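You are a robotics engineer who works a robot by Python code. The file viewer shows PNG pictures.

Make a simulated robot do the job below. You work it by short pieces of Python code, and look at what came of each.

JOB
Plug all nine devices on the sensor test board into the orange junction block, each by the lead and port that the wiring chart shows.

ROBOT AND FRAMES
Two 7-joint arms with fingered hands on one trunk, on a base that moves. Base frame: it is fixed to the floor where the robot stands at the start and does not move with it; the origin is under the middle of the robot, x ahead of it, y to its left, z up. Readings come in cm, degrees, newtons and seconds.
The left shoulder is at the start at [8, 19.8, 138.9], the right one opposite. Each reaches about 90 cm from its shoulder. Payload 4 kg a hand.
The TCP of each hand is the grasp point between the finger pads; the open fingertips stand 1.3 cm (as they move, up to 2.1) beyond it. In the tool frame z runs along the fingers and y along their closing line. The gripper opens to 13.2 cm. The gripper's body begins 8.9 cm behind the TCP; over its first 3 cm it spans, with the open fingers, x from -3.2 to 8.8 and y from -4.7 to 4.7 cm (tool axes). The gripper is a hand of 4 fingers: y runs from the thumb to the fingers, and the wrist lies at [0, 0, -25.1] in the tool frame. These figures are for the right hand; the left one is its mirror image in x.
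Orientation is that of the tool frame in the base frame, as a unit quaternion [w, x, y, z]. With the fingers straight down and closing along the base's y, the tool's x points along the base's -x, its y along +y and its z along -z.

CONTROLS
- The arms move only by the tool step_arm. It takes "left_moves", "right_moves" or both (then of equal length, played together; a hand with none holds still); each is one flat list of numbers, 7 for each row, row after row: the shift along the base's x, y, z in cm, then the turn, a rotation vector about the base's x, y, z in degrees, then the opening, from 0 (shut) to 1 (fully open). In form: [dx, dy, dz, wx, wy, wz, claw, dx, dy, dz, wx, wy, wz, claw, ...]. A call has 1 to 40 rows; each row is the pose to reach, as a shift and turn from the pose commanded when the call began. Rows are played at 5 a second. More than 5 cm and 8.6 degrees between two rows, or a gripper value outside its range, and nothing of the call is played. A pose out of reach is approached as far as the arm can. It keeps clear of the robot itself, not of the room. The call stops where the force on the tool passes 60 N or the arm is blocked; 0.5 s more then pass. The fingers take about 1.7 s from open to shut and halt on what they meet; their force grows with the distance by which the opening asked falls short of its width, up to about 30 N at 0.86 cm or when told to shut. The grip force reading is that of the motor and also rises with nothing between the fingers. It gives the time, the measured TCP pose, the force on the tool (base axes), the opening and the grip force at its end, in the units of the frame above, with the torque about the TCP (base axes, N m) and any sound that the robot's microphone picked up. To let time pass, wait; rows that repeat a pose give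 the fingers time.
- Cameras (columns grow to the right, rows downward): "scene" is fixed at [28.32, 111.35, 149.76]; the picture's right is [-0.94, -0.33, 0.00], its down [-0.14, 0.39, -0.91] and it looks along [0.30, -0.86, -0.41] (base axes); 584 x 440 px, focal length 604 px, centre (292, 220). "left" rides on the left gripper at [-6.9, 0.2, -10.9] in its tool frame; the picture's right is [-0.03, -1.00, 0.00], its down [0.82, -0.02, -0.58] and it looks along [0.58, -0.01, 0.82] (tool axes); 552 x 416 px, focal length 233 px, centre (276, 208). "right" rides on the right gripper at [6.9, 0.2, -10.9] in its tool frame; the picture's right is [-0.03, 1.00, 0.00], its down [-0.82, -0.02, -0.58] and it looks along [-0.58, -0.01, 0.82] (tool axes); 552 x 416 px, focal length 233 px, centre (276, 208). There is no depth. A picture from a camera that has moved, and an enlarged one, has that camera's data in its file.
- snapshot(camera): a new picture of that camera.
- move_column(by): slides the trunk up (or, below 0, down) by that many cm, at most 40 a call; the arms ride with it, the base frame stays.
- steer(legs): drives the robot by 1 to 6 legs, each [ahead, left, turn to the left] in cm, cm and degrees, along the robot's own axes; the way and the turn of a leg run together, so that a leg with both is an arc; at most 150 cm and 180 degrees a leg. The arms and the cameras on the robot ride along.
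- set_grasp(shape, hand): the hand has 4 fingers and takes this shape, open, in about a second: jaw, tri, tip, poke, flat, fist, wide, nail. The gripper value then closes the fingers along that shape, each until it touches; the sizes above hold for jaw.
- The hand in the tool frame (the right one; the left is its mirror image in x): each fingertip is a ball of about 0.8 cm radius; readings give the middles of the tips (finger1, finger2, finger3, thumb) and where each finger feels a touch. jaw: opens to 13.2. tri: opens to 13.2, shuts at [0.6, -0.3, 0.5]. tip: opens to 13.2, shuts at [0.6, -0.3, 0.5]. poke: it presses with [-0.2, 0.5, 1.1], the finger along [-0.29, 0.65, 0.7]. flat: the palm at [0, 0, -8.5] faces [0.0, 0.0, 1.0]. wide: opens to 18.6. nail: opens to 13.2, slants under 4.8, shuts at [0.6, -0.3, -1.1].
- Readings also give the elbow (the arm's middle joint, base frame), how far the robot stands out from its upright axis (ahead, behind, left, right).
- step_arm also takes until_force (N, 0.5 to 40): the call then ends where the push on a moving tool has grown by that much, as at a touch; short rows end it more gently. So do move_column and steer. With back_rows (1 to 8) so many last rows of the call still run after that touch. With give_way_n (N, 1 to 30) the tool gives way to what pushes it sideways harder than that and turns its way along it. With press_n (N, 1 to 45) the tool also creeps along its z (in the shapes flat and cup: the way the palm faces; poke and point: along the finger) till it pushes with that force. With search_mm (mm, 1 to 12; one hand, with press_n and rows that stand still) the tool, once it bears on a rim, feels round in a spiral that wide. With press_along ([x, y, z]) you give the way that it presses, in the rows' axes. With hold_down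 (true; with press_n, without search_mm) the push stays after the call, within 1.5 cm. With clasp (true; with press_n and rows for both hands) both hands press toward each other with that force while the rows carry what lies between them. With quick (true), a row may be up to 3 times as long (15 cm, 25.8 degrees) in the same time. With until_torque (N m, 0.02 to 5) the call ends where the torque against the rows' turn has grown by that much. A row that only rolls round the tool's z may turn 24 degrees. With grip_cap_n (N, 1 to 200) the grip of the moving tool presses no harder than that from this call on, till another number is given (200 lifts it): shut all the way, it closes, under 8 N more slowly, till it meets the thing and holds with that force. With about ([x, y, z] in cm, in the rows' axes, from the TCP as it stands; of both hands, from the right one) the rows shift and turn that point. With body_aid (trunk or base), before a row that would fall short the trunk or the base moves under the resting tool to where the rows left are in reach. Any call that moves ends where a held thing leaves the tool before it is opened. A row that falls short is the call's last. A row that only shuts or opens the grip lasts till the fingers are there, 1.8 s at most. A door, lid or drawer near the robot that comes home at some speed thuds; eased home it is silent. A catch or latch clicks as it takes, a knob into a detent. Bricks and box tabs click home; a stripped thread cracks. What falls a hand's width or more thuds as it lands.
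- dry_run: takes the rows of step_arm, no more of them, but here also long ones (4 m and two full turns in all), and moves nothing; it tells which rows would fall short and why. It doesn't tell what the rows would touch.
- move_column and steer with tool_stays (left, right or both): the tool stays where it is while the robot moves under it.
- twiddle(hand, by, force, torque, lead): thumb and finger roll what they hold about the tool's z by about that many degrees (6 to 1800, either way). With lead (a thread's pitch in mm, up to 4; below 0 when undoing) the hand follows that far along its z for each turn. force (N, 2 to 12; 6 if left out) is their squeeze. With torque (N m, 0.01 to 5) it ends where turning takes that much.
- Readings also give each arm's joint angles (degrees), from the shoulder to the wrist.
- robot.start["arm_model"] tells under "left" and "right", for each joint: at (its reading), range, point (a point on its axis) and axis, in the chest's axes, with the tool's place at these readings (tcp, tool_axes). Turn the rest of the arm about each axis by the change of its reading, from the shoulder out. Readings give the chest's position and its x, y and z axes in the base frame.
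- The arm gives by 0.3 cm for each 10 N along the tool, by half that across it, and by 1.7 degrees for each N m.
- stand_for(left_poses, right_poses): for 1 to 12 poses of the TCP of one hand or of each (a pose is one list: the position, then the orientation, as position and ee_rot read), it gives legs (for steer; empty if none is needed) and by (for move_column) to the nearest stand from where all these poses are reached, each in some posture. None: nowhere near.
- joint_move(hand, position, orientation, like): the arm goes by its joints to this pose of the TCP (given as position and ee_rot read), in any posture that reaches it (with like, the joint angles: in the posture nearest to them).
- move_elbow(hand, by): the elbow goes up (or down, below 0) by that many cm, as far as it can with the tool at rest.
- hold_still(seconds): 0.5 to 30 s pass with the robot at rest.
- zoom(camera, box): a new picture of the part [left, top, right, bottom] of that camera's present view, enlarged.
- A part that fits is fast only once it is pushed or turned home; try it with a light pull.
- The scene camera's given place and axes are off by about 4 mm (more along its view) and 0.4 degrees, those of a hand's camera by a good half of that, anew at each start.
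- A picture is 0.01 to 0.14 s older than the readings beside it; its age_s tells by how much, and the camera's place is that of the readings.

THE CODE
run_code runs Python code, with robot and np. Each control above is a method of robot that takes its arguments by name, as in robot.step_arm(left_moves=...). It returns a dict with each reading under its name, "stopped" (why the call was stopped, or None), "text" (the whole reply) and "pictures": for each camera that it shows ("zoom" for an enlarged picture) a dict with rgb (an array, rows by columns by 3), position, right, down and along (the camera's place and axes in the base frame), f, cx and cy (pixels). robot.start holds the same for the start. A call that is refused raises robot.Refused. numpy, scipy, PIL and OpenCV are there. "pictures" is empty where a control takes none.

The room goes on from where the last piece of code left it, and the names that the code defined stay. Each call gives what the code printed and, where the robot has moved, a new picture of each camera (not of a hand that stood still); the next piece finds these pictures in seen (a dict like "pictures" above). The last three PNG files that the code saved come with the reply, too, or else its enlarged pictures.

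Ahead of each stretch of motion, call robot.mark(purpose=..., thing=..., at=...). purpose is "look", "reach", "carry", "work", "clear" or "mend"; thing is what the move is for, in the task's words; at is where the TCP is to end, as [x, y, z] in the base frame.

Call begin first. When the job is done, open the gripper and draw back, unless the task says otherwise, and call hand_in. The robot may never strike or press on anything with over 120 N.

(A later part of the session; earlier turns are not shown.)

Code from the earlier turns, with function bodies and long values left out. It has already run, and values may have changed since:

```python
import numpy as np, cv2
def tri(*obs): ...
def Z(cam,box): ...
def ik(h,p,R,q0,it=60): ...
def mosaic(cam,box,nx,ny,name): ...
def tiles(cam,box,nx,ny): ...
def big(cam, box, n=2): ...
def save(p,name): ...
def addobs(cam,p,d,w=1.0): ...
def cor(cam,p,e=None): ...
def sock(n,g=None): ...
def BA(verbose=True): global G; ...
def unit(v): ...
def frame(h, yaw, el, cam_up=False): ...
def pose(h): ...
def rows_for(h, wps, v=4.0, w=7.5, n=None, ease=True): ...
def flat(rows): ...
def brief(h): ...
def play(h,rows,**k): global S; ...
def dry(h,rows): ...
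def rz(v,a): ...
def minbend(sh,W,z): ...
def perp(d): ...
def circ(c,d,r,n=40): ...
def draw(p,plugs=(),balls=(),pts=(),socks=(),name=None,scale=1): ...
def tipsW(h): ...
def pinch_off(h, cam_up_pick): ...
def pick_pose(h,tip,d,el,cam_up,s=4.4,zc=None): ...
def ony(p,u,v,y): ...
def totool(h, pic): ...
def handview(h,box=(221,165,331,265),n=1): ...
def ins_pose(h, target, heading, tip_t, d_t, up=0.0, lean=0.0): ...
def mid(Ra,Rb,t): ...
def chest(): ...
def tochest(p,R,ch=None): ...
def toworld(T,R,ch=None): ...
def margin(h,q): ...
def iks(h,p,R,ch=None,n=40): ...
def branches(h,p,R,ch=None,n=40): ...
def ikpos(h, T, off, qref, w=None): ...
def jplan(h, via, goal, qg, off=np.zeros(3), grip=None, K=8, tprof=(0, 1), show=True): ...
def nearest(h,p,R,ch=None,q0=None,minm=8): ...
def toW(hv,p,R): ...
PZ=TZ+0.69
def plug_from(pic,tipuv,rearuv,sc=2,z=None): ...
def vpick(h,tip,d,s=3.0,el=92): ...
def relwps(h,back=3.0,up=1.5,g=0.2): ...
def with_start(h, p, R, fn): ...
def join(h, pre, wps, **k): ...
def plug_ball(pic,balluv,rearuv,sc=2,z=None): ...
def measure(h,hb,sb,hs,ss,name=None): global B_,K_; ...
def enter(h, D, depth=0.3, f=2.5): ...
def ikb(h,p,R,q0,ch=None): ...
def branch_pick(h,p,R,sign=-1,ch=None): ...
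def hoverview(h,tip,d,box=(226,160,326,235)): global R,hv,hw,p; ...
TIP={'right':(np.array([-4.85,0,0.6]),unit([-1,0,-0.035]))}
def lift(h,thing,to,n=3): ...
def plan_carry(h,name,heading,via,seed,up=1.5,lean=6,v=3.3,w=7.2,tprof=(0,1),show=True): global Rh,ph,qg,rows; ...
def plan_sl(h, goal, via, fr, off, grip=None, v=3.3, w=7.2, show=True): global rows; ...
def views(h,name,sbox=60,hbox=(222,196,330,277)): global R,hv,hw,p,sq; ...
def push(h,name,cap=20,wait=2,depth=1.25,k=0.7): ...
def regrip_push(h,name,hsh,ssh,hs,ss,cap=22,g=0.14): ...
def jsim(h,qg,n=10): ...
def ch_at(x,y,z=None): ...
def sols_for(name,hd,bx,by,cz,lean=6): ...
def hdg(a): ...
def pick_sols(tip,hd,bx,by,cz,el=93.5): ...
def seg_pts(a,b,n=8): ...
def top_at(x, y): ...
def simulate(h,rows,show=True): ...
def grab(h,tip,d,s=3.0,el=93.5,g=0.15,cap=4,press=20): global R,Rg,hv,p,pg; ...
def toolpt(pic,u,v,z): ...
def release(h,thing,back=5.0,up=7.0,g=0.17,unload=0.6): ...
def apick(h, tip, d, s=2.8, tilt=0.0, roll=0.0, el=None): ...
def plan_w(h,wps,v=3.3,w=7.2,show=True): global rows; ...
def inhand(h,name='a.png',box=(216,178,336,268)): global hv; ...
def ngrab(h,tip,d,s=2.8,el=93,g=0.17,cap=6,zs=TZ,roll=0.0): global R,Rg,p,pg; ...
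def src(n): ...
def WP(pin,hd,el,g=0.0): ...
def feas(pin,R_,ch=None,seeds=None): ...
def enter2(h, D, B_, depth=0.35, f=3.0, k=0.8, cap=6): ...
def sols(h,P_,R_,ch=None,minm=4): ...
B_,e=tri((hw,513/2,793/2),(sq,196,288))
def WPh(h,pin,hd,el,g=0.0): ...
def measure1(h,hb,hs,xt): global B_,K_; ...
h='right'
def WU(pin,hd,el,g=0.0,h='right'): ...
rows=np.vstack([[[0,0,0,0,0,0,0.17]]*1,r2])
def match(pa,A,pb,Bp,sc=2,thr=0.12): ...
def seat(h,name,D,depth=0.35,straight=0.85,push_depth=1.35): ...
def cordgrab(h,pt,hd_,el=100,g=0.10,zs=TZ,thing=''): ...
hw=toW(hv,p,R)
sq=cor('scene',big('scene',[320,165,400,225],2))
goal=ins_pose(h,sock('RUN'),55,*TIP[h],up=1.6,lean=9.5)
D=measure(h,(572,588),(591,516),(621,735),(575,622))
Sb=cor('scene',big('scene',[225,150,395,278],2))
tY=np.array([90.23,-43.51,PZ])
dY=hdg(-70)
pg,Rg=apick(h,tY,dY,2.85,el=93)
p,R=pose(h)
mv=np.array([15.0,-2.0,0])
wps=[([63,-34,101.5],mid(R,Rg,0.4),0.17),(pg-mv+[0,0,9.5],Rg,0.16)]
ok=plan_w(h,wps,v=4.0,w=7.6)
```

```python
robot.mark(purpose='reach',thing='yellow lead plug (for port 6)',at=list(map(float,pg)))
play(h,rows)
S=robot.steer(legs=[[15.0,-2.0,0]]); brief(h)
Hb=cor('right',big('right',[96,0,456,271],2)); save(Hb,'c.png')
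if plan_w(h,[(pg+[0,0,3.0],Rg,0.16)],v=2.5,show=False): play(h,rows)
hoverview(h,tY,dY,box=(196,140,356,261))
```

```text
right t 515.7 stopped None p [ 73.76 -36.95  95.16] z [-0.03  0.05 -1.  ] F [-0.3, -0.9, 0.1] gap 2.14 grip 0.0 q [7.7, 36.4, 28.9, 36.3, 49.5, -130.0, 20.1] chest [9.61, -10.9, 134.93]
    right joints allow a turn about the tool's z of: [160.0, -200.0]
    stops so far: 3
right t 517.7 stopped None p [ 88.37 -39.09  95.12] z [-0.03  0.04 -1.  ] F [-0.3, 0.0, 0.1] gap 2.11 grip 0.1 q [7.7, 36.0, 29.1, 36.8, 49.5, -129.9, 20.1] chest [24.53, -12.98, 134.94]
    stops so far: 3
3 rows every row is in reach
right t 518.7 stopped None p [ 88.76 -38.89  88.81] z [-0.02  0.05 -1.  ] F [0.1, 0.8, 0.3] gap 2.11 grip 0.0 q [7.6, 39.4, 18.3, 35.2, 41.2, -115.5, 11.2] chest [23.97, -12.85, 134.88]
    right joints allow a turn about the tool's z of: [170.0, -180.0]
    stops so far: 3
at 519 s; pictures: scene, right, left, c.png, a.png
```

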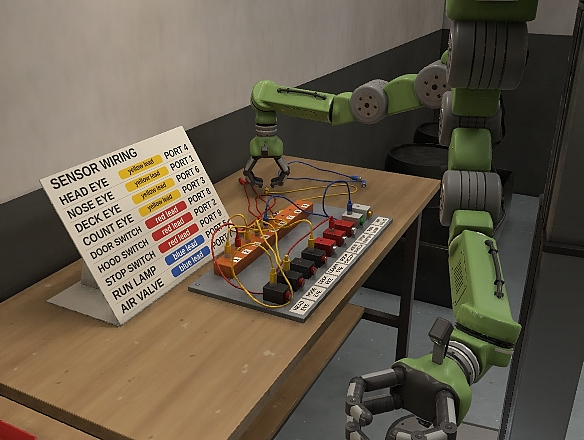

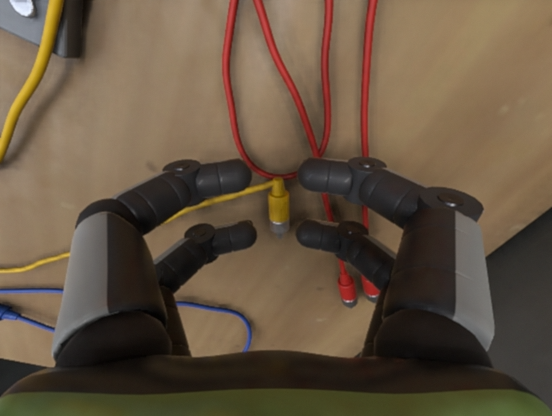

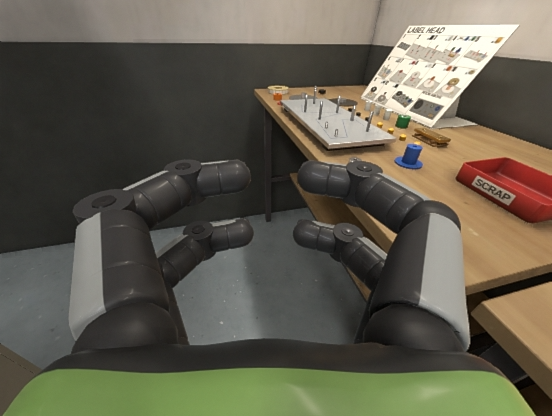

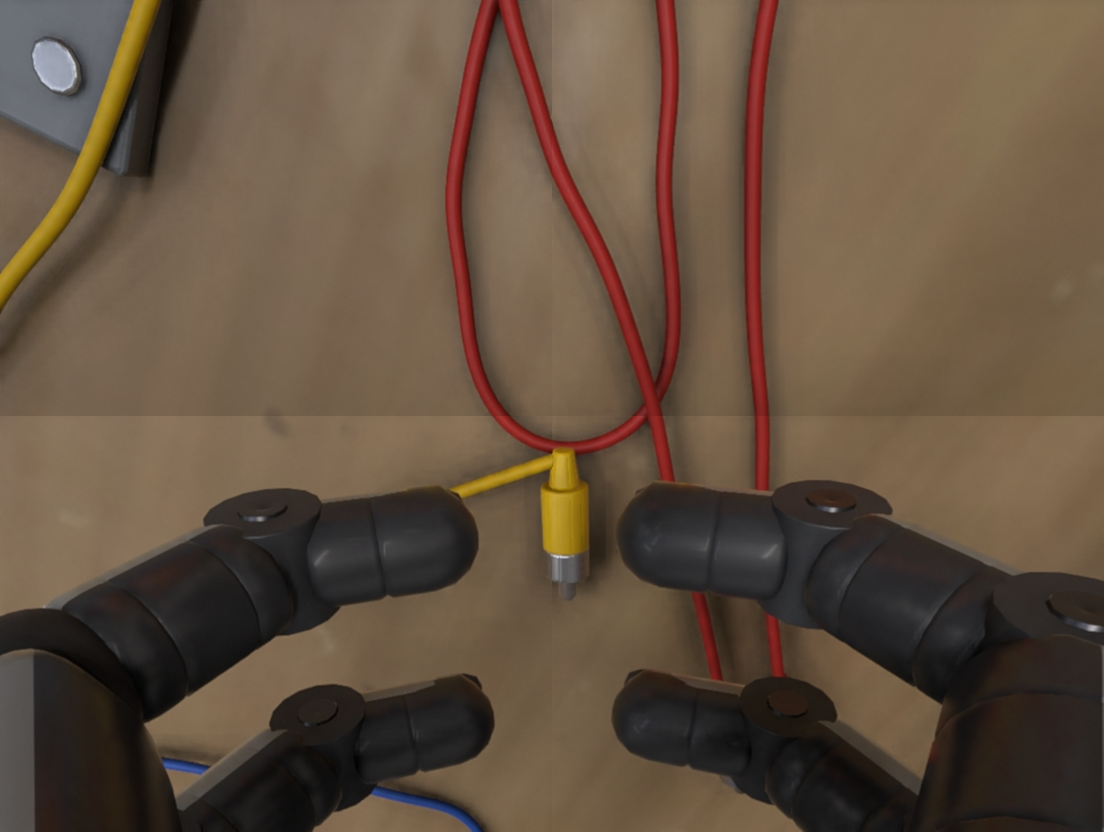

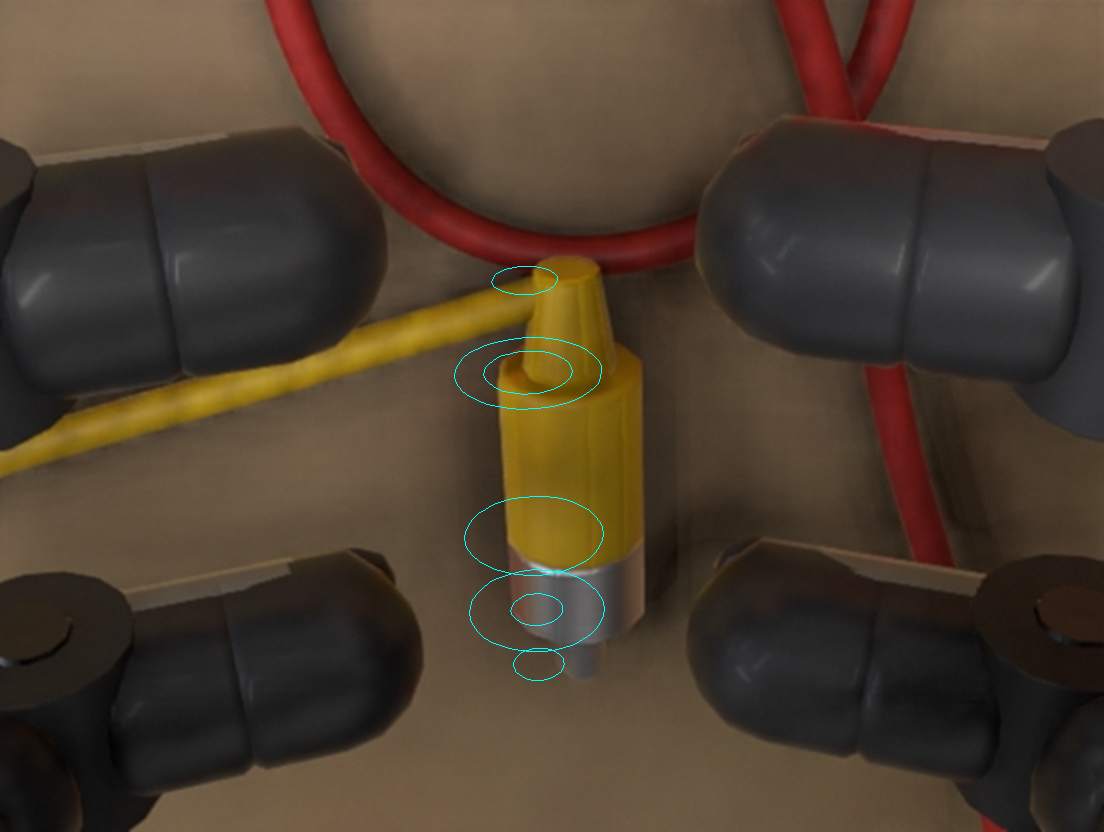

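```python
tY,dY=plug_ball(hw,(582,657),(567,269))
ok=ngrab(h,tY,dY,s=2.9,el=93.5,g=0.15); print(ok)
if ok: lift(h,'yellow lead plug to port 6',6)
```

```text
len 4.80 tip [ 90.64 -43.26  86.67] heading -69.1
right t 519.8 stopped None p [ 88.71 -38.99  86.03] z [-0.02  0.06 -1.  ] F [-0.1, 0.0, 1.2] gap 2.09 grip 0.2 q [7.8, 42.8, 12.5, 32.3, 37.8, -108.4, 6.1] chest [23.96, -12.81, 134.88]
    right joints allow a turn about the tool's z of: [170.0, -180.0]
    stops so far: 3
right t 523.0 stopped None p [ 88.91 -38.96  85.84] z [-0.02  0.06 -1.  ] F [-0.1, 0.6, 4.1] gap 0.01 grip 6.1 q [7.9, 43.4, 11.8, 31.9, 37.5, -107.6, 5.6] chest [23.92, -12.8, 134.88]
    right_touch: [-, [-1.78, 0.72, -1.11], [-1.9, -0.7, -1.04], -]
    right joints allow a turn about the tool's z of: [170.0, -180.0]
    stops so far: 3
at [-0.03 -0.15  0.13] [[1.73, 0.54, -0.94], [-1.75, 1.36, -1.18], [-1.74, -1.33, -1.1], [1.89, -0.53, -1.03]]
True
right t 524.1 stopped None p [ 88.66 -38.84  88.55] z [-0.02  0.06 -1.  ] F [0.5, 0.1, -0.1] gap 0.01 grip 6.0 q [7.8, 40.0, 17.9, 34.0, 40.9, -114.5, 9.5] chest [23.98, -12.83, 134.88]
    right_touch: [-, [-1.83, 0.73, -1.11], [-1.98, -0.75, -1.02], -]
    right joints allow a turn about the tool's z of: [170.0, -180.0]
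    stops so far: 3
at 524 s; pictures: scene, right, a.png
```

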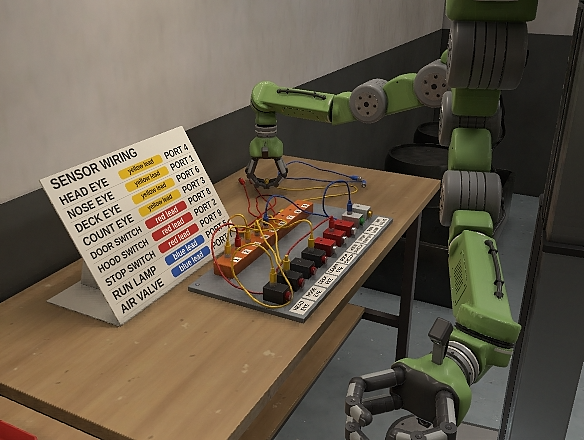

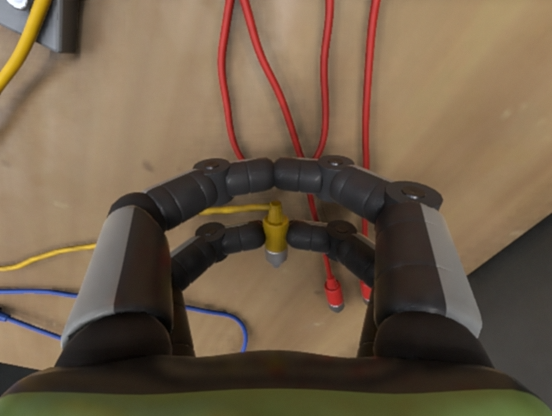

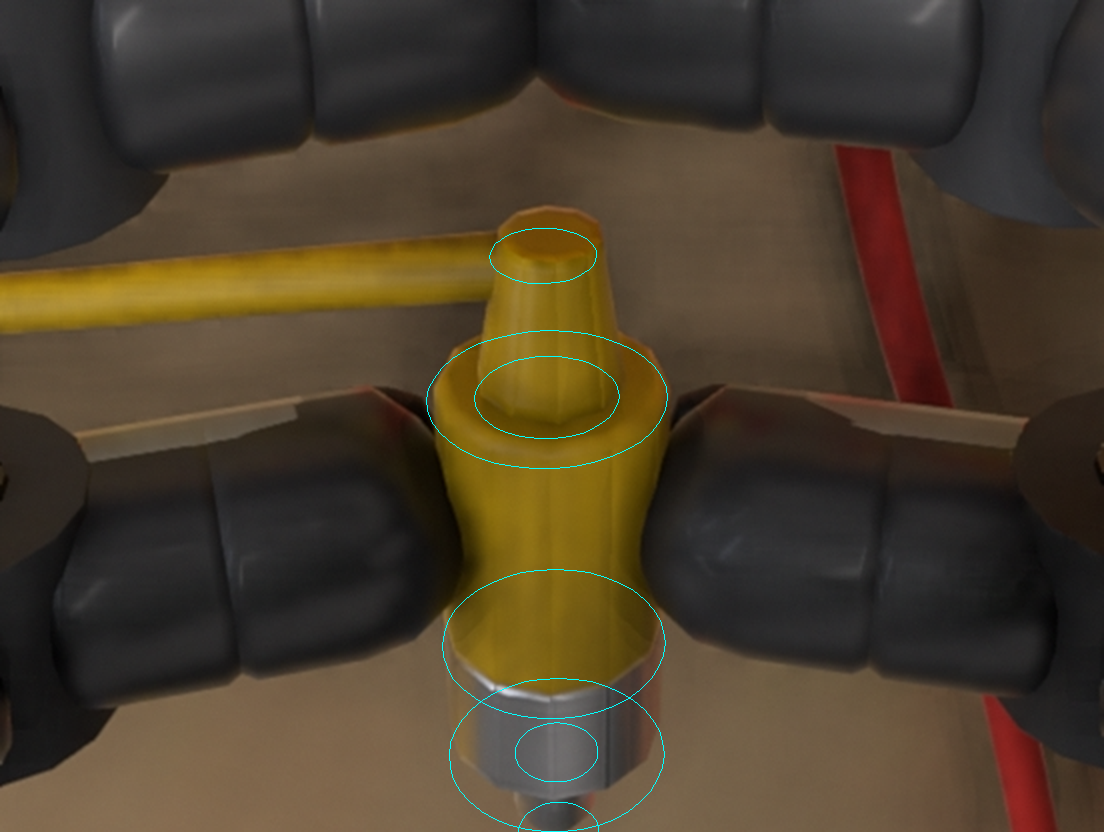

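```python
TIP[h]=(np.array([-4.55,0.02,-1.25]),unit([-0.998,0.0,-0.06]))
goal=ins_pose(h,sock(6),55,*TIP[h],up=6.5,lean=9.5); print(goal[0],goal[1][:,2])
wps=[WPh(h,[88,-38,96],102,80),WPh(h,[83,-27,104],76,42),WPh(h,[77.5,-16,103.5],57,11),(goal[0],goal[1],0.0)]
print(plan_w(h,wps,v=3.2,w=7.2))
P_,R_=ins_pose(h,sock(6),55,*TIP[h],up=-0.8,lean=9.5); print([np.round(q).astype(int).tolist() for q in sols(h,P_,R_)])
```

```text
[ 77.41 -11.97 101.11] [ 0.57  0.81 -0.11]
3 [ 87.6 -36.2  95. ] wrist [ 89. -40. 120.] elb [ 58. -36. 118.] [   8   36   32   32   56 -129   28] 
6 [ 86.  -31.5 100.9] wrist [ 85. -43. 123.] elb [ 55. -37. 119.] [  11   24   51   30   79 -136   47] 
9 [ 83.9 -26.1 104.4] wrist [ 80. -43. 122.] elb [ 51. -37. 117.] [  13    8   65   35   92 -128   57] 
12 [ 80.9 -20.1 104.9] wrist [ 72. -41. 116.] elb [ 42. -35. 111.] [  12  -17   68   54   94 -105   52] 
15 [ 78.  -14.1 104.7] wrist [ 64. -35. 109.] elb [ 34. -33. 108.] [  4 -34  62  70  95 -74  36] 
17 [ 77.4 -12.  101.1] wrist [ 63. -32. 104.] elb [ 32. -32. 107.] [  0 -33  55  69  99 -65  23] 
17 rows every row is in reach
True
[[0, -27, 48, 58, 107, -64, 9], [0, -35, 86, 12, 119, -66, -10], [0, -16, 23, 78, 103, -64, 16]]
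at 526 s; pictures: scene
```

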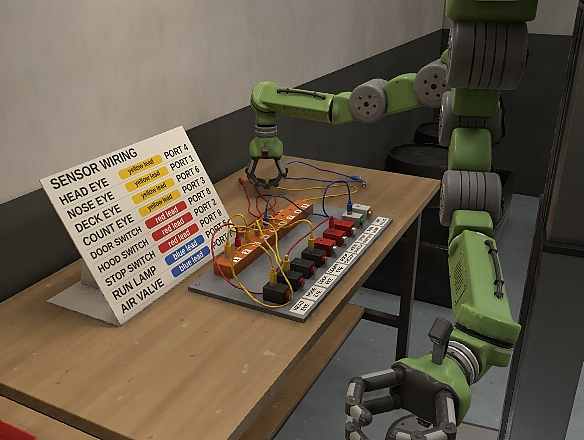

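```python
S=robot.steer(legs=[[-6.5,1.0,0]]); brief(h)
wps=[WPh(h,[82.5,-37.5,96],102,80),WPh(h,[80.5,-27,104],76,42),WPh(h,[77.2,-16,103.5],57,11),(goal[0],goal[1],0.0)]
if plan_w(h,wps,v=3.2,w=7.2): play(h,rows)
views(h,6,sbox=80,hbox=(186,215,376,358))
```

```text
right t 527.4 stopped None p [ 81.89 -37.73  88.62] z [-0.02  0.06 -1.  ] F [-0.1, 0.3, 0.1] gap 0.01 grip 5.8 q [7.8, 40.2, 17.7, 33.9, 40.9, -114.3, 9.4] chest [17.24, -11.74, 135.05]
    right_touch: [-, [-1.8, 0.7, -1.13], [-1.87, -0.71, -1.02], -]
    stops so far: 3
3 [ 82.1 -35.6  95.2] wrist [ 83. -40. 120.] elb [ 53. -35. 119.] [   8   41   27   30   54 -126   26] 
6 [ 81.8 -31.3 101. ] wrist [ 81. -43. 123.] elb [ 51. -37. 121.] [  12   34   42   26   76 -131   42] 
9 [ 81.1 -25.9 104.4] wrist [ 77. -43. 122.] elb [ 48. -37. 118.] [  13   20   54   29   89 -124   52] 
12 [ 79.6 -20.1 104.9] wrist [ 71. -41. 116.] elb [ 41. -35. 113.] [  12   -1   60   45   93 -103   48] 
15 [ 77.8 -14.1 104.7] wrist [ 64. -35. 109.] elb [ 34. -32. 108.] [  5 -17  57  58  96 -75  35] 
17 [ 77.4 -12.  101.1] wrist [ 63. -32. 104.] elb [ 33. -32. 107.] [  2 -17  50  57 101 -67  23] 
17 rows every row is in reach
right t 531.6 stopped None p [ 77.79 -12.34 101.02] z [ 0.57  0.81 -0.1 ] F [0.1, -0.5, 0.0] gap 0.01 grip 5.9 q [1.9, -18.2, 53.9, 53.8, 101.7, -66.9, 21.5] chest [17.59, -11.86, 135.0]
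    right_touch: [-, [-1.86, 0.7, -1.01], [-1.95, -0.7, -0.97], -]
    right joints allow a turn about the tool's z of: [170.0, -200.0]
    stops so far: 3
at 532 s; pictures: scene, right, left, a.png, b.png
```

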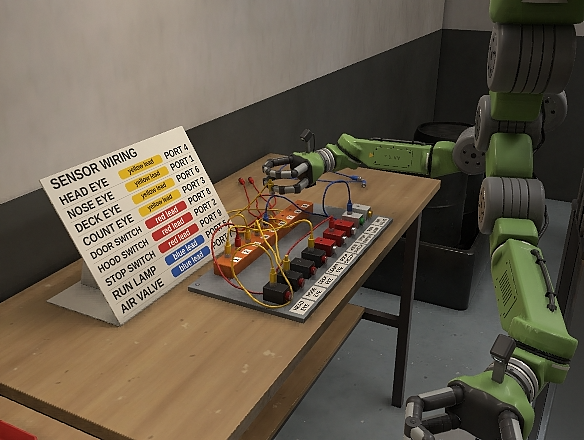

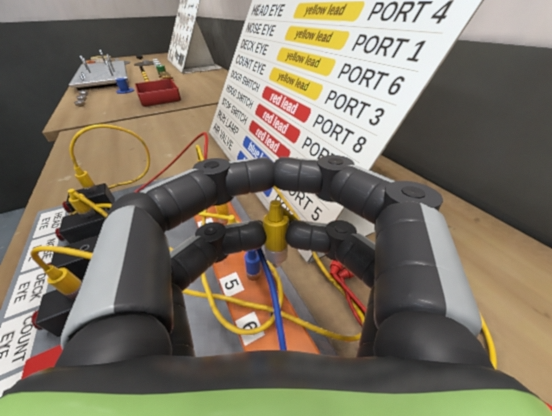

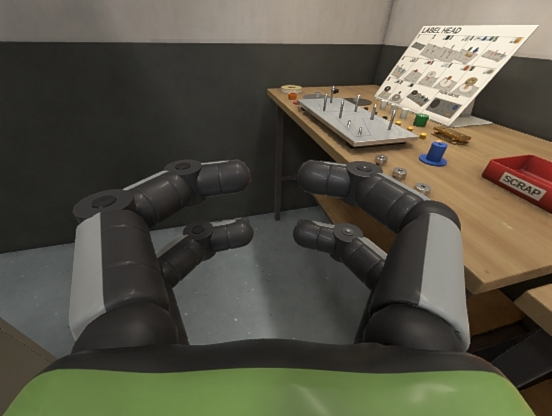

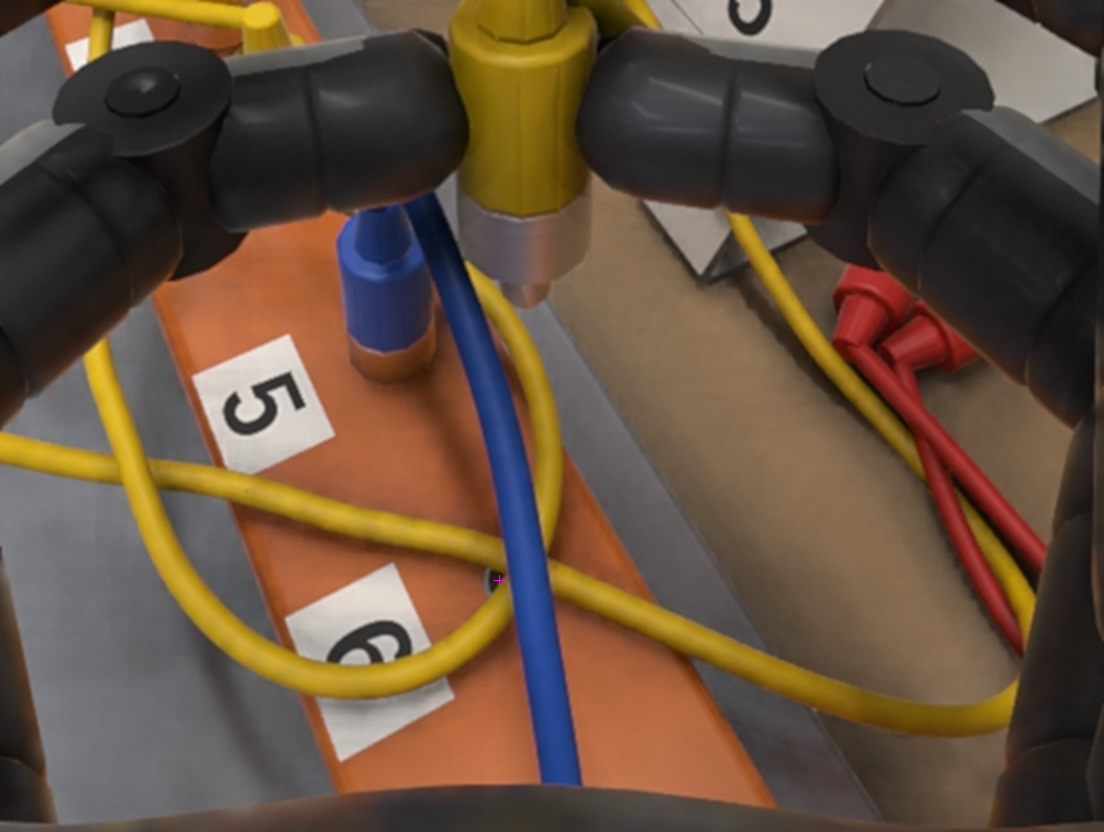

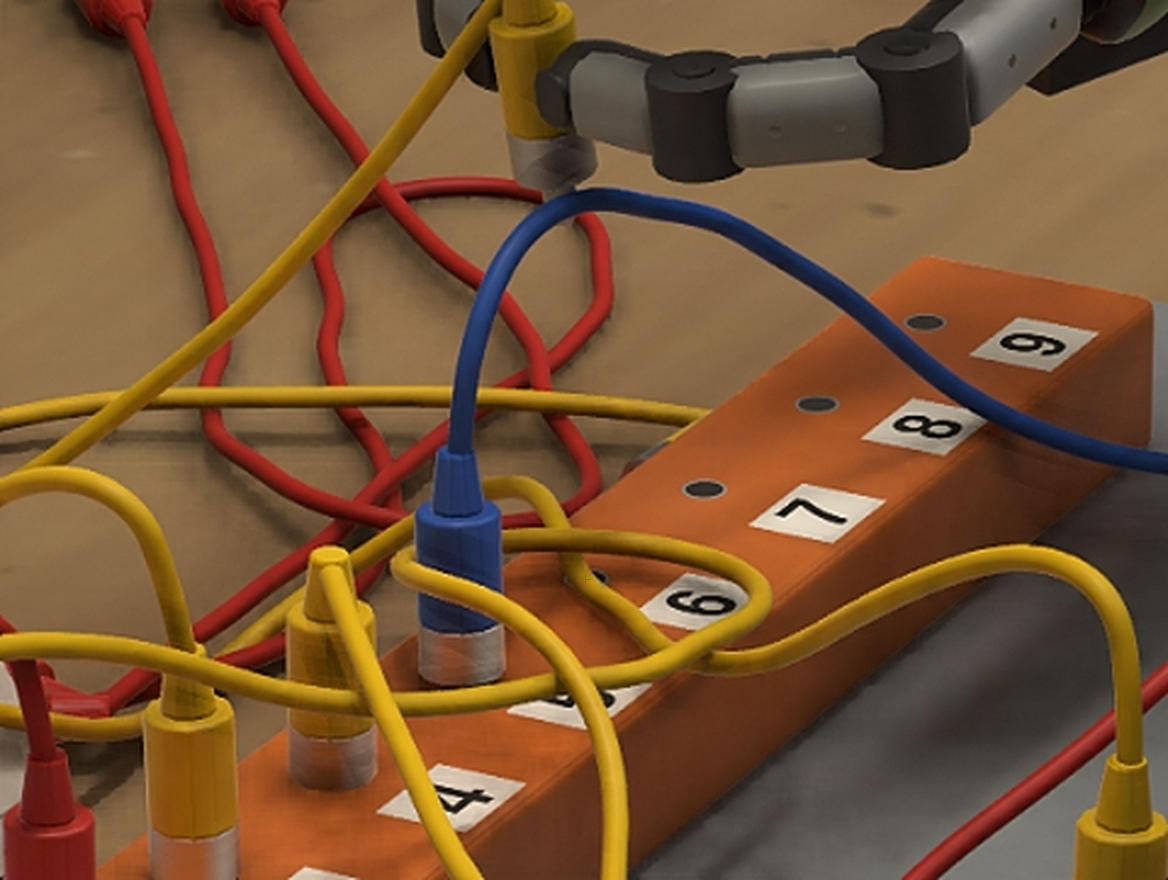

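```python
D=measure(h,(525,283),(562,188),(517,580),(587,579))
print('blue'); match(hw,[(430,220),(470,330),(505,450),(530,600),(560,770)],sq,[(462,440),(470,340),(500,265),(550,215),(610,198),(700,215),(780,258),(870,325),(960,395),(1060,440),(1160,460)],thr=0.15)
print('Y4'); match(hw,[(480,280),(530,360),(548,450),(535,540),(490,620),(430,665),(350,682),(260,655),(170,560),(115,430)],sq,[(400,560),(430,545),(500,540),(600,540),(690,550),(745,570),(762,600),(740,630),(680,660),(600,683),(450,700),(300,690)],thr=0.15)
print('Y1'); match(hw,[(60,455),(250,490),(400,530),(490,550),(570,585),(700,645),(850,700),(960,720)],sq,[(900,600),(800,645),(720,662),(670,650),(610,605),(580,575),(565,535),(545,500),(515,487),(470,495),(380,540)],thr=0.15)
```

```text
ball [ 76.87 -13.62  97.02] [0.01, 0.01] tool [-4.14 -0.02 -1.15] socket [ 76.56 -13.54  90.18] [0.09, 0.09] diff [-0.31  0.07 -6.84]
blue
(430, 220) [[77.4, -10.7, 94.6], [76.8, -12.0, 96.6], [76.6, -12.2, 96.9]]
(470, 330) [[76.1, -13.7, 96.9]]
(505, 450) [[75.8, -14.8, 96.4]]
(530, 600) [[75.3, -15.9, 95.9]]
(560, 770) [[74.8, -17.0, 95.0]]
Y4
(480, 280) [[78.4, -10.0, 91.7], [78.4, -10.1, 91.7], [78.2, -10.2, 91.8]]
(530, 360) [[78.5, -11.3, 91.2], [78.4, -11.4, 91.4], [79.2, -10.2, 89.1]]
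(548, 450) [[77.9, -12.6, 91.0], [78.7, -11.5, 88.5]]
(535, 540) [[77.0, -13.5, 90.8], [77.7, -12.5, 88.3]]
(490, 620) [[75.9, -13.9, 90.7], [75.9, -14.0, 90.7], [76.4, -13.1, 88.4]]
(430, 665) [[75.0, -14.0, 90.7], [75.3, -13.3, 88.8]]
(350, 682) [[74.0, -13.6, 90.8], [74.2, -13.1, 89.5], [74.2, -13.0, 89.5]]
(260, 655) [[73.2, -12.7, 90.9], [73.2, -12.6, 90.6], [73.2, -12.5, 90.5]]
(170, 560) [[72.8, -11.3, 91.7], [72.7, -11.1, 91.4], [72.7, -11.1, 91.3]]
(115, 430) [[72.9, -9.7, 92.7], [73.0, -8.8, 91.3]]
Y1
(60, 455) [[72.2, -8.8, 91.4]]
(250, 490) [[74.2, -10.5, 90.8]]
(400, 530) [[75.6, -12.1, 90.5], [75.6, -12.1, 90.5]]
(490, 550) [[76.5, -13.1, 90.6]]
(570, 585) [[77.1, -14.2, 90.6]]
(700, 645) [[78.0, -15.7, 90.5]]
(850, 700) [[79.4, -17.2, 89.9], [79.4, -17.2, 89.8]]
(960, 720) [[80.7, -18.1, 89.0]]
at 532 s; pictures: none, as the robot has not moved
```

```python
robot.mark(purpose='work',thing='sweep two cords off port 6 with the pin, then push the yellow plug in',at=list(map(float,p+D+[0,0,-0.8])))
def ballrows(pts,B0): return [[*(np.array(x,float)-B0),0,0,0,0] for x in pts]
play(h,ballrows([[77.2,-14.4,96.6],[77.2,-15.0,95.2],[77.0,-15.1,93.6],[76.6,-15.15,92.4],[76.4,-15.2,91.8]],B_))
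views(h,6,sbox=60,hbox=(206,205,346,310))
```

```text
right t 533.1 stopped None p [ 77.04 -13.7   95.81] z [ 0.57  0.82 -0.1 ] F [-0.4, -0.3, -0.1] gap 0.01 grip 5.5 q [4.1, -14.5, 46.4, 49.9, 107.1, -69.0, 12.9] chest [17.59, -11.86, 135.0]
    right_touch: [-, [-1.84, 0.56, -0.96], [-1.9, -0.65, -1.02], -]
    right joints allow a turn about the tool's z of: [170.0, -190.0]
    stops so far: 3
at 533 s; pictures: scene, right, a.png, b.png
```

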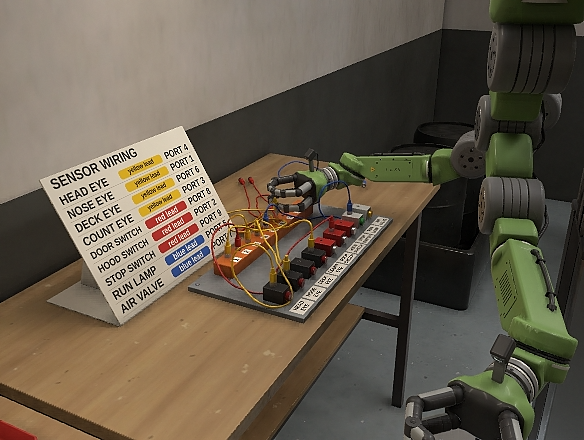

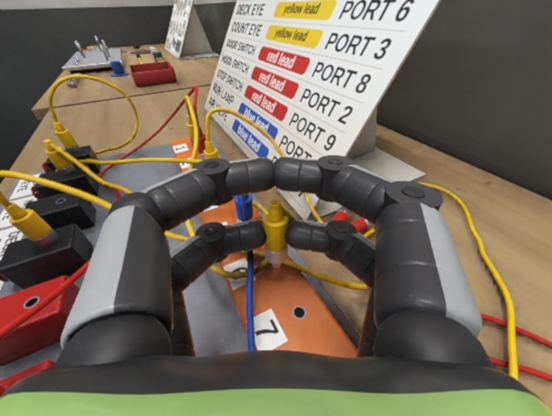

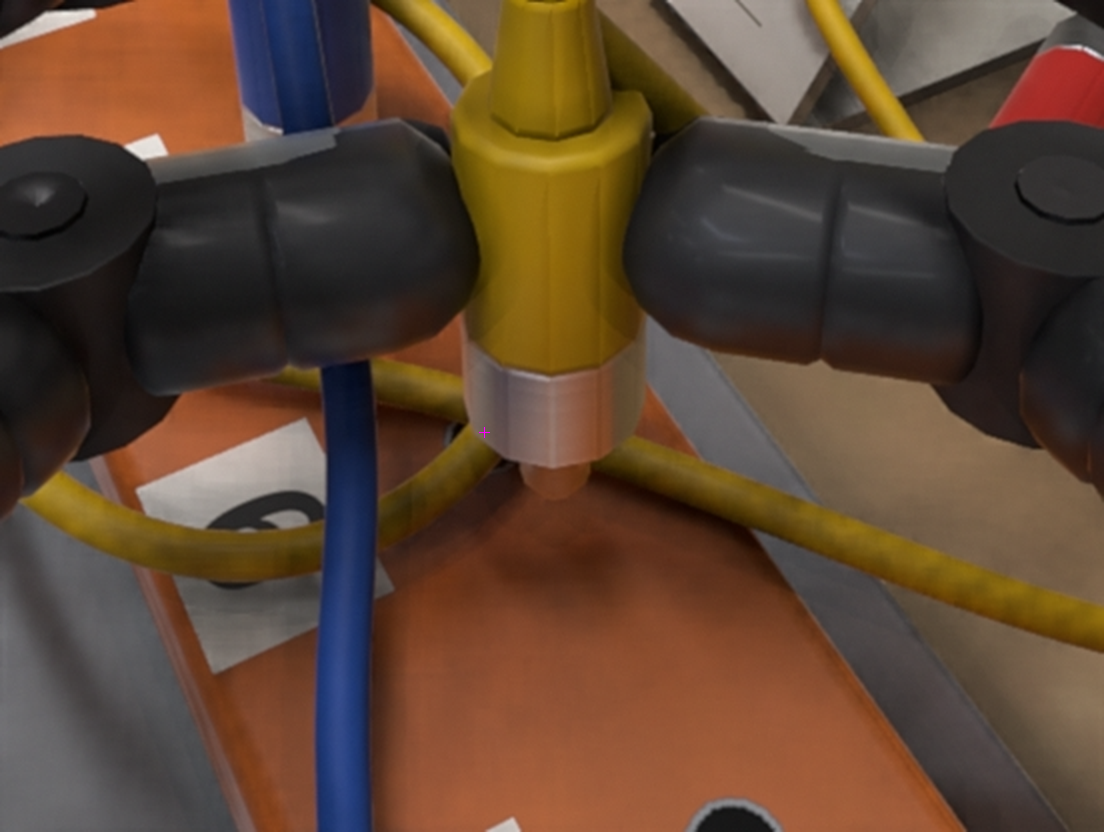

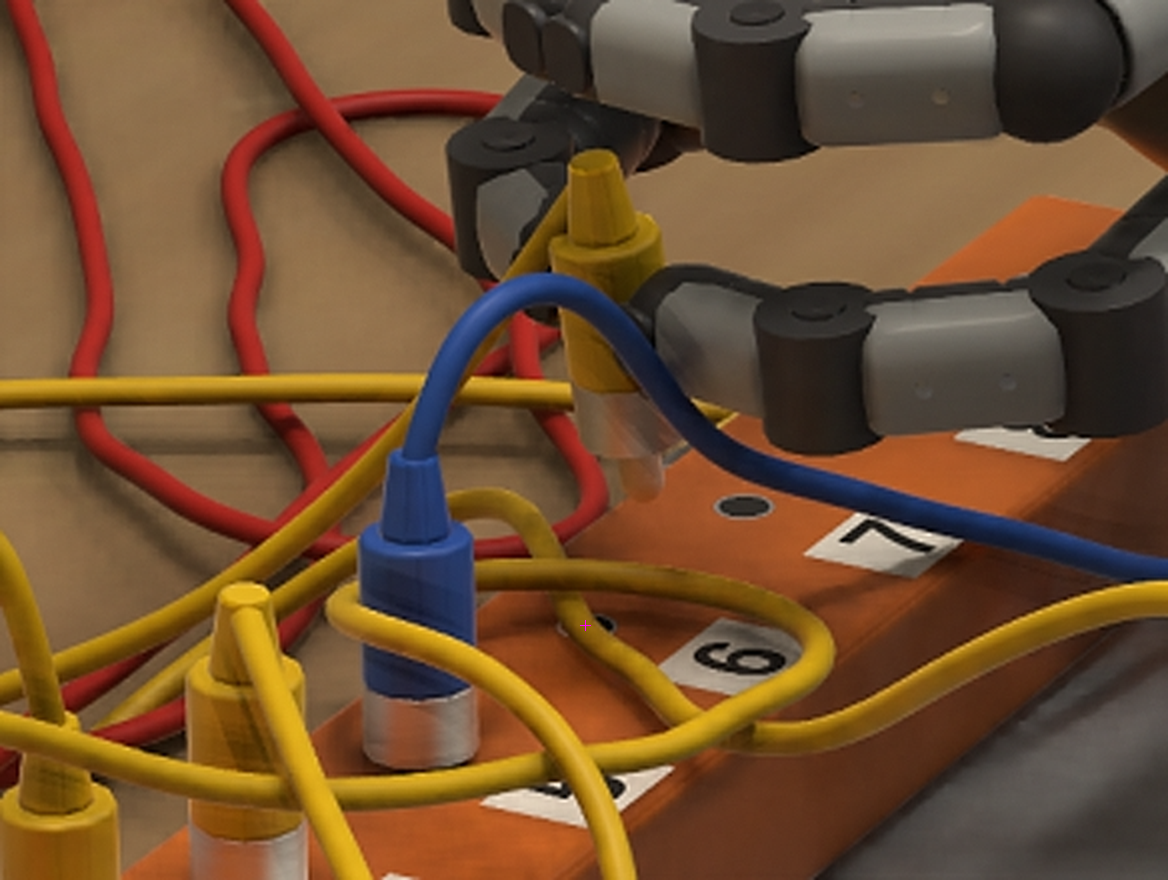

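```python
B_,e=tri((hw,555/2,467/2),(sq,643/2,480/2)); print(B_,e,R.T@(B_-p))
K6=np.array([76.54,-13.5,90.2]); zb=90.2+0.27+0.15; u=hdg(66)
pts=[[76.3,-15.15,91.1],[76.25,-15.05,zb+0.05]]+[[*(K6+u*a)[:2],zb] for a in (-1.0,-0.4,0.2,0.8,1.3,1.6,1.6,1.0,0.4,0)]
play(h,ballrows(pts,B_),until_force=6)
views(h,6,sbox=60,hbox=(206,205,346,310))
```

```text
[ 76.21 -14.88  91.61] [0.02, 0.02] [-4.33 -0.01 -0.99]
right t 536.3 stopped None p [ 77.52 -12.45  94.72] z [ 0.57  0.82 -0.1 ] F [-0.1, 1.3, -0.5] gap 0.01 grip 5.8 q [2.1, -12.5, 44.0, 48.6, 107.6, -66.5, 10.2] chest [17.6, -11.85, 135.0]
    right_touch: [-, [-1.77, 0.73, -1.03], [-1.94, -0.58, -1.01], -]
    right joints allow a turn about the tool's z of: [180.0, -190.0]
    stops so far: 3
at 536 s; pictures: scene, right, a.png, b.png
```

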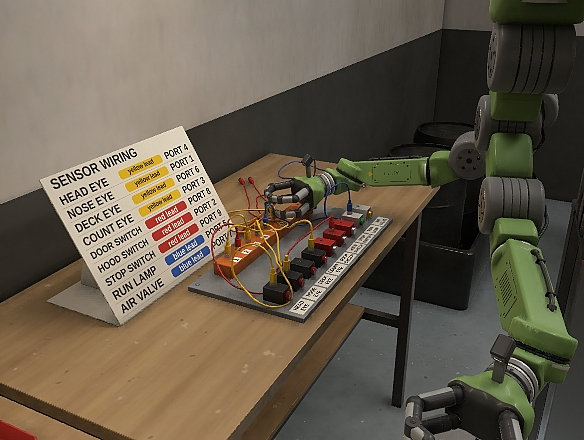

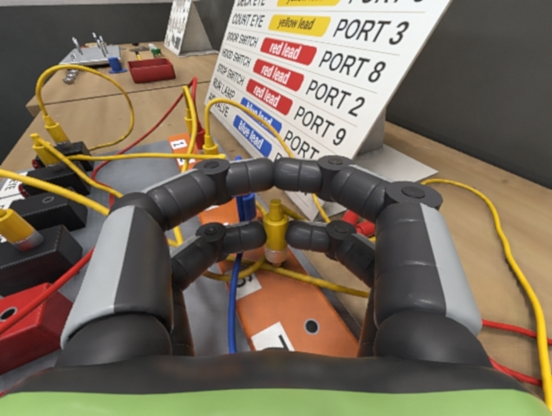

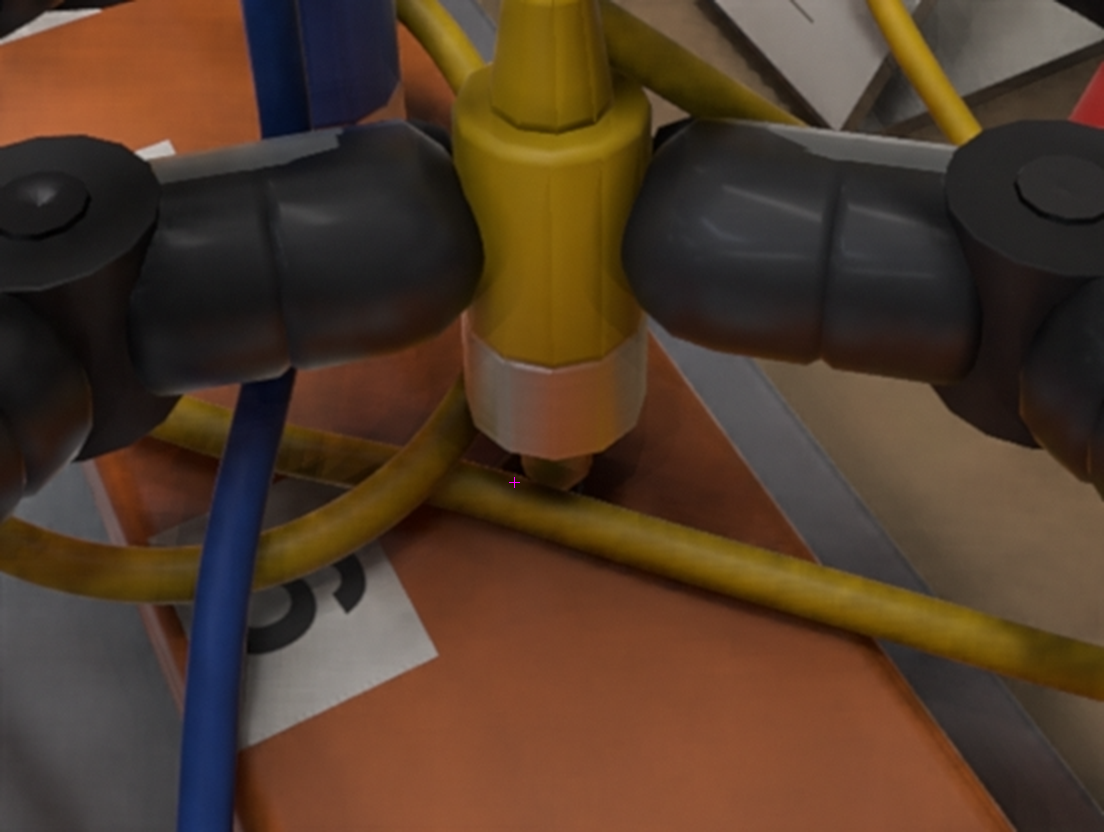

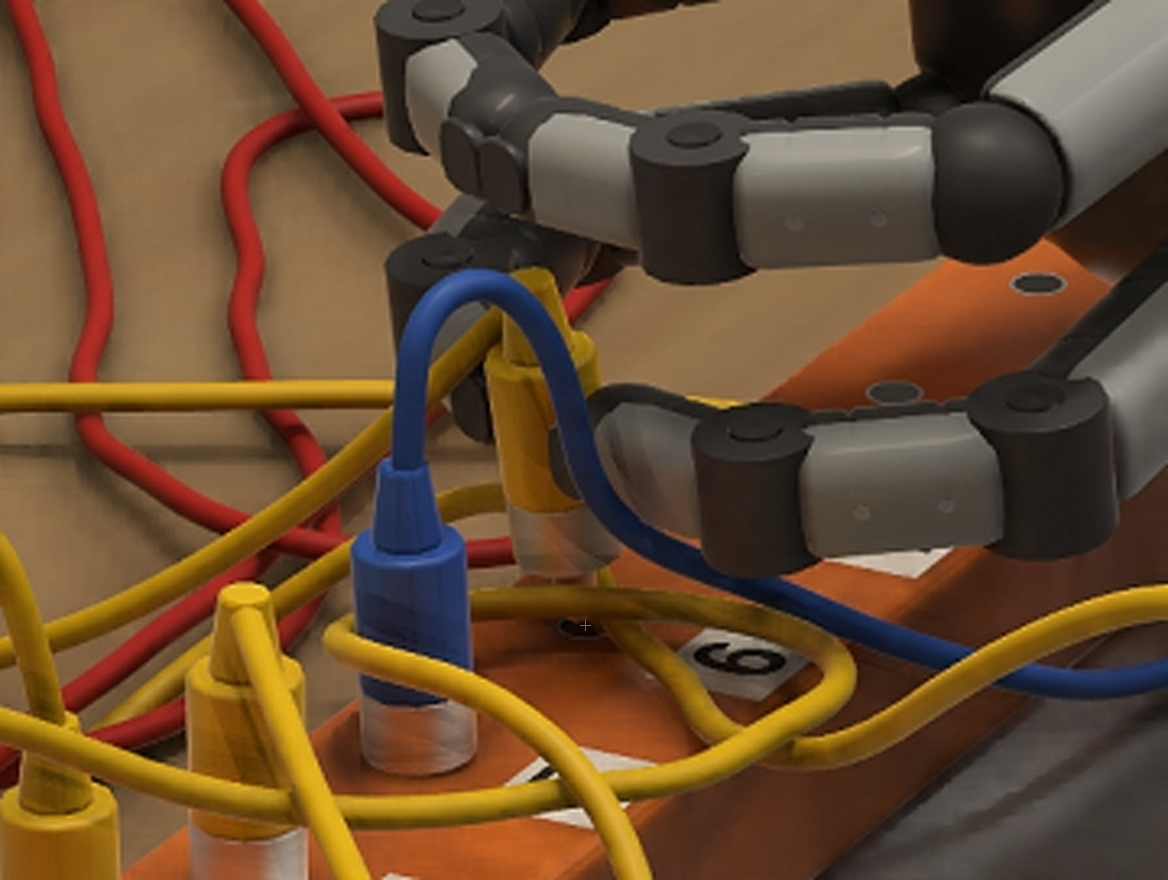

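```python
B0=p+R@np.array([-4.33,-0.01,-1.02]); print(B0)
zb=B0[2]; u=hdg(250); w_=hdg(128)
pts=[[*(K6+u*a)[:2],zb] for a in (0.7,1.4,2.1,2.7,2.7,1.8,0.9)]+[[*(K6+w_*a)[:2],zb] for a in (0.15,0.7,1.15,1.15,0.5,0)]
play(h,ballrows(pts,B0),until_force=6)
views(h,6,sbox=60,hbox=(206,205,346,310))
```

```text
[ 76.67 -13.65  90.52]
right t 540.2 stopped None p [ 77.39 -12.22  94.78] z [ 0.57  0.82 -0.1 ] F [-0.6, -0.9, 0.6] gap 0.01 grip 6.2 q [1.8, -12.6, 43.7, 49.3, 107.3, -66.1, 10.4] chest [17.61, -11.87, 135.0]
    right_touch: [-, [-1.92, 0.76, -0.74], [-1.83, -0.62, -0.85], -]
    right joints allow a turn about the tool's z of: [180.0, -190.0]
    stops so far: 3
at 540 s; pictures: scene, a.png, b.png
```

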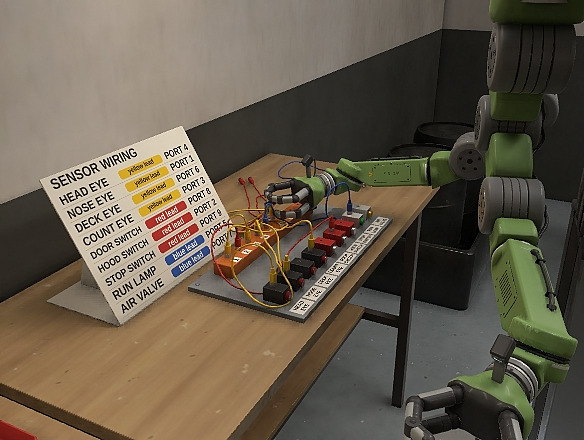

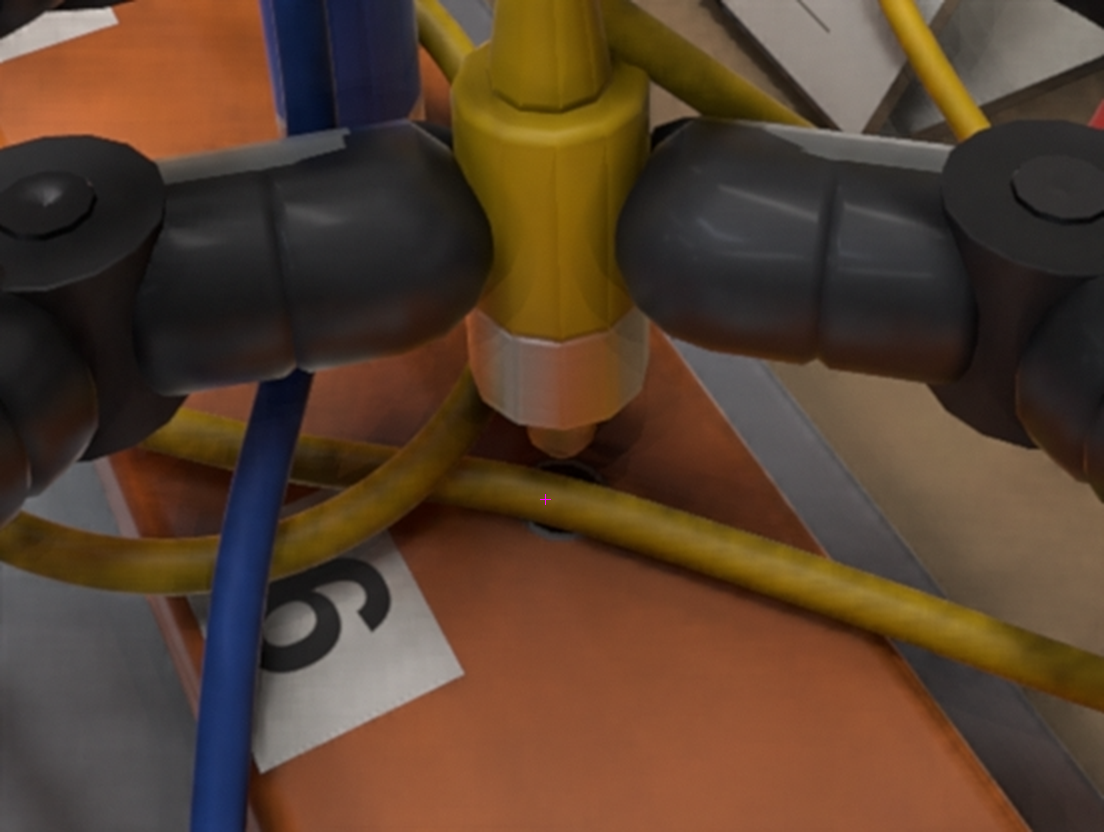

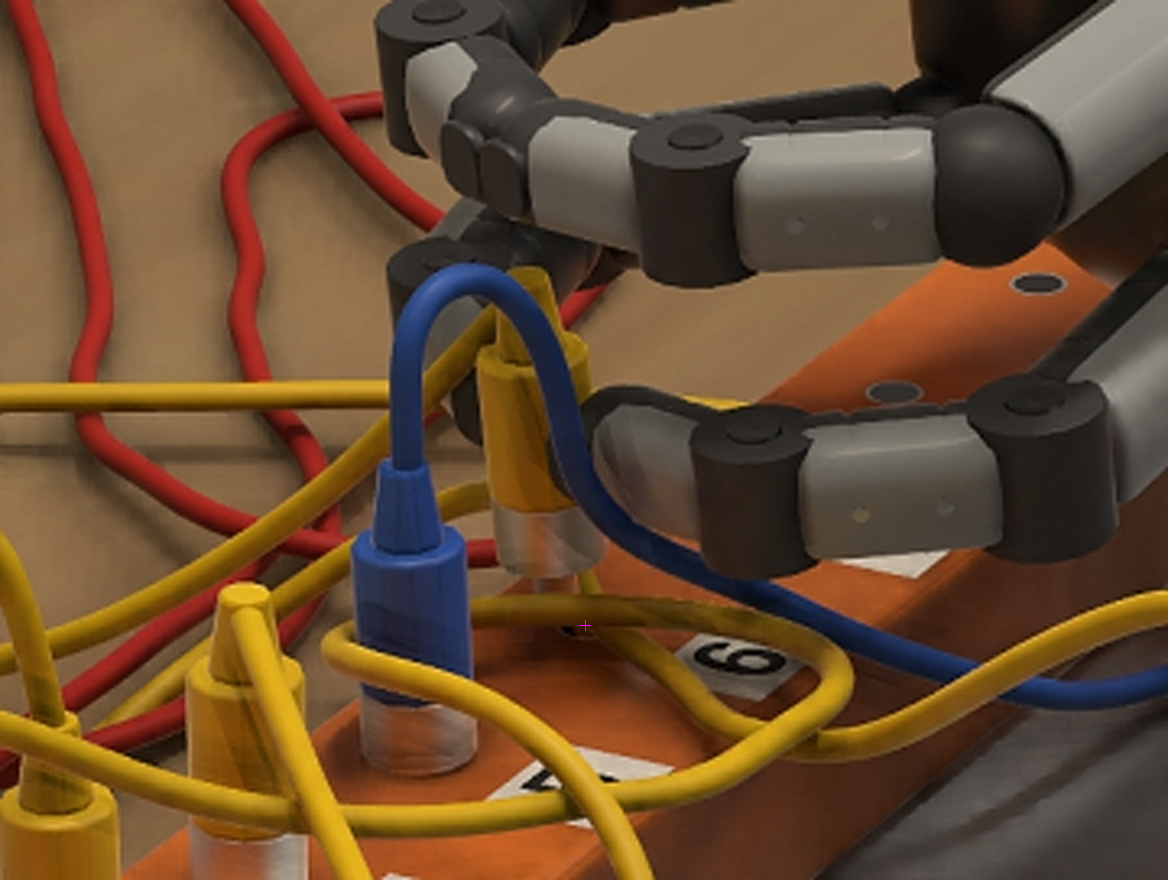

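```python
hl=toW(totool(h,Z(h,[0,130,160,251])),p,R); draw(hl,name='a.png',scale=2,pts=[sock('COUNT')+[0,0,4]])
sl=cor('scene',Z('scene',[270,205,330,250])); draw(sl,name='b.png',scale=2,pts=[sock('COUNT')+[0,0,4]])
inhand(h,'c.png')
```

```text
at 540 s; pictures: a.png, b.png, c.png
```

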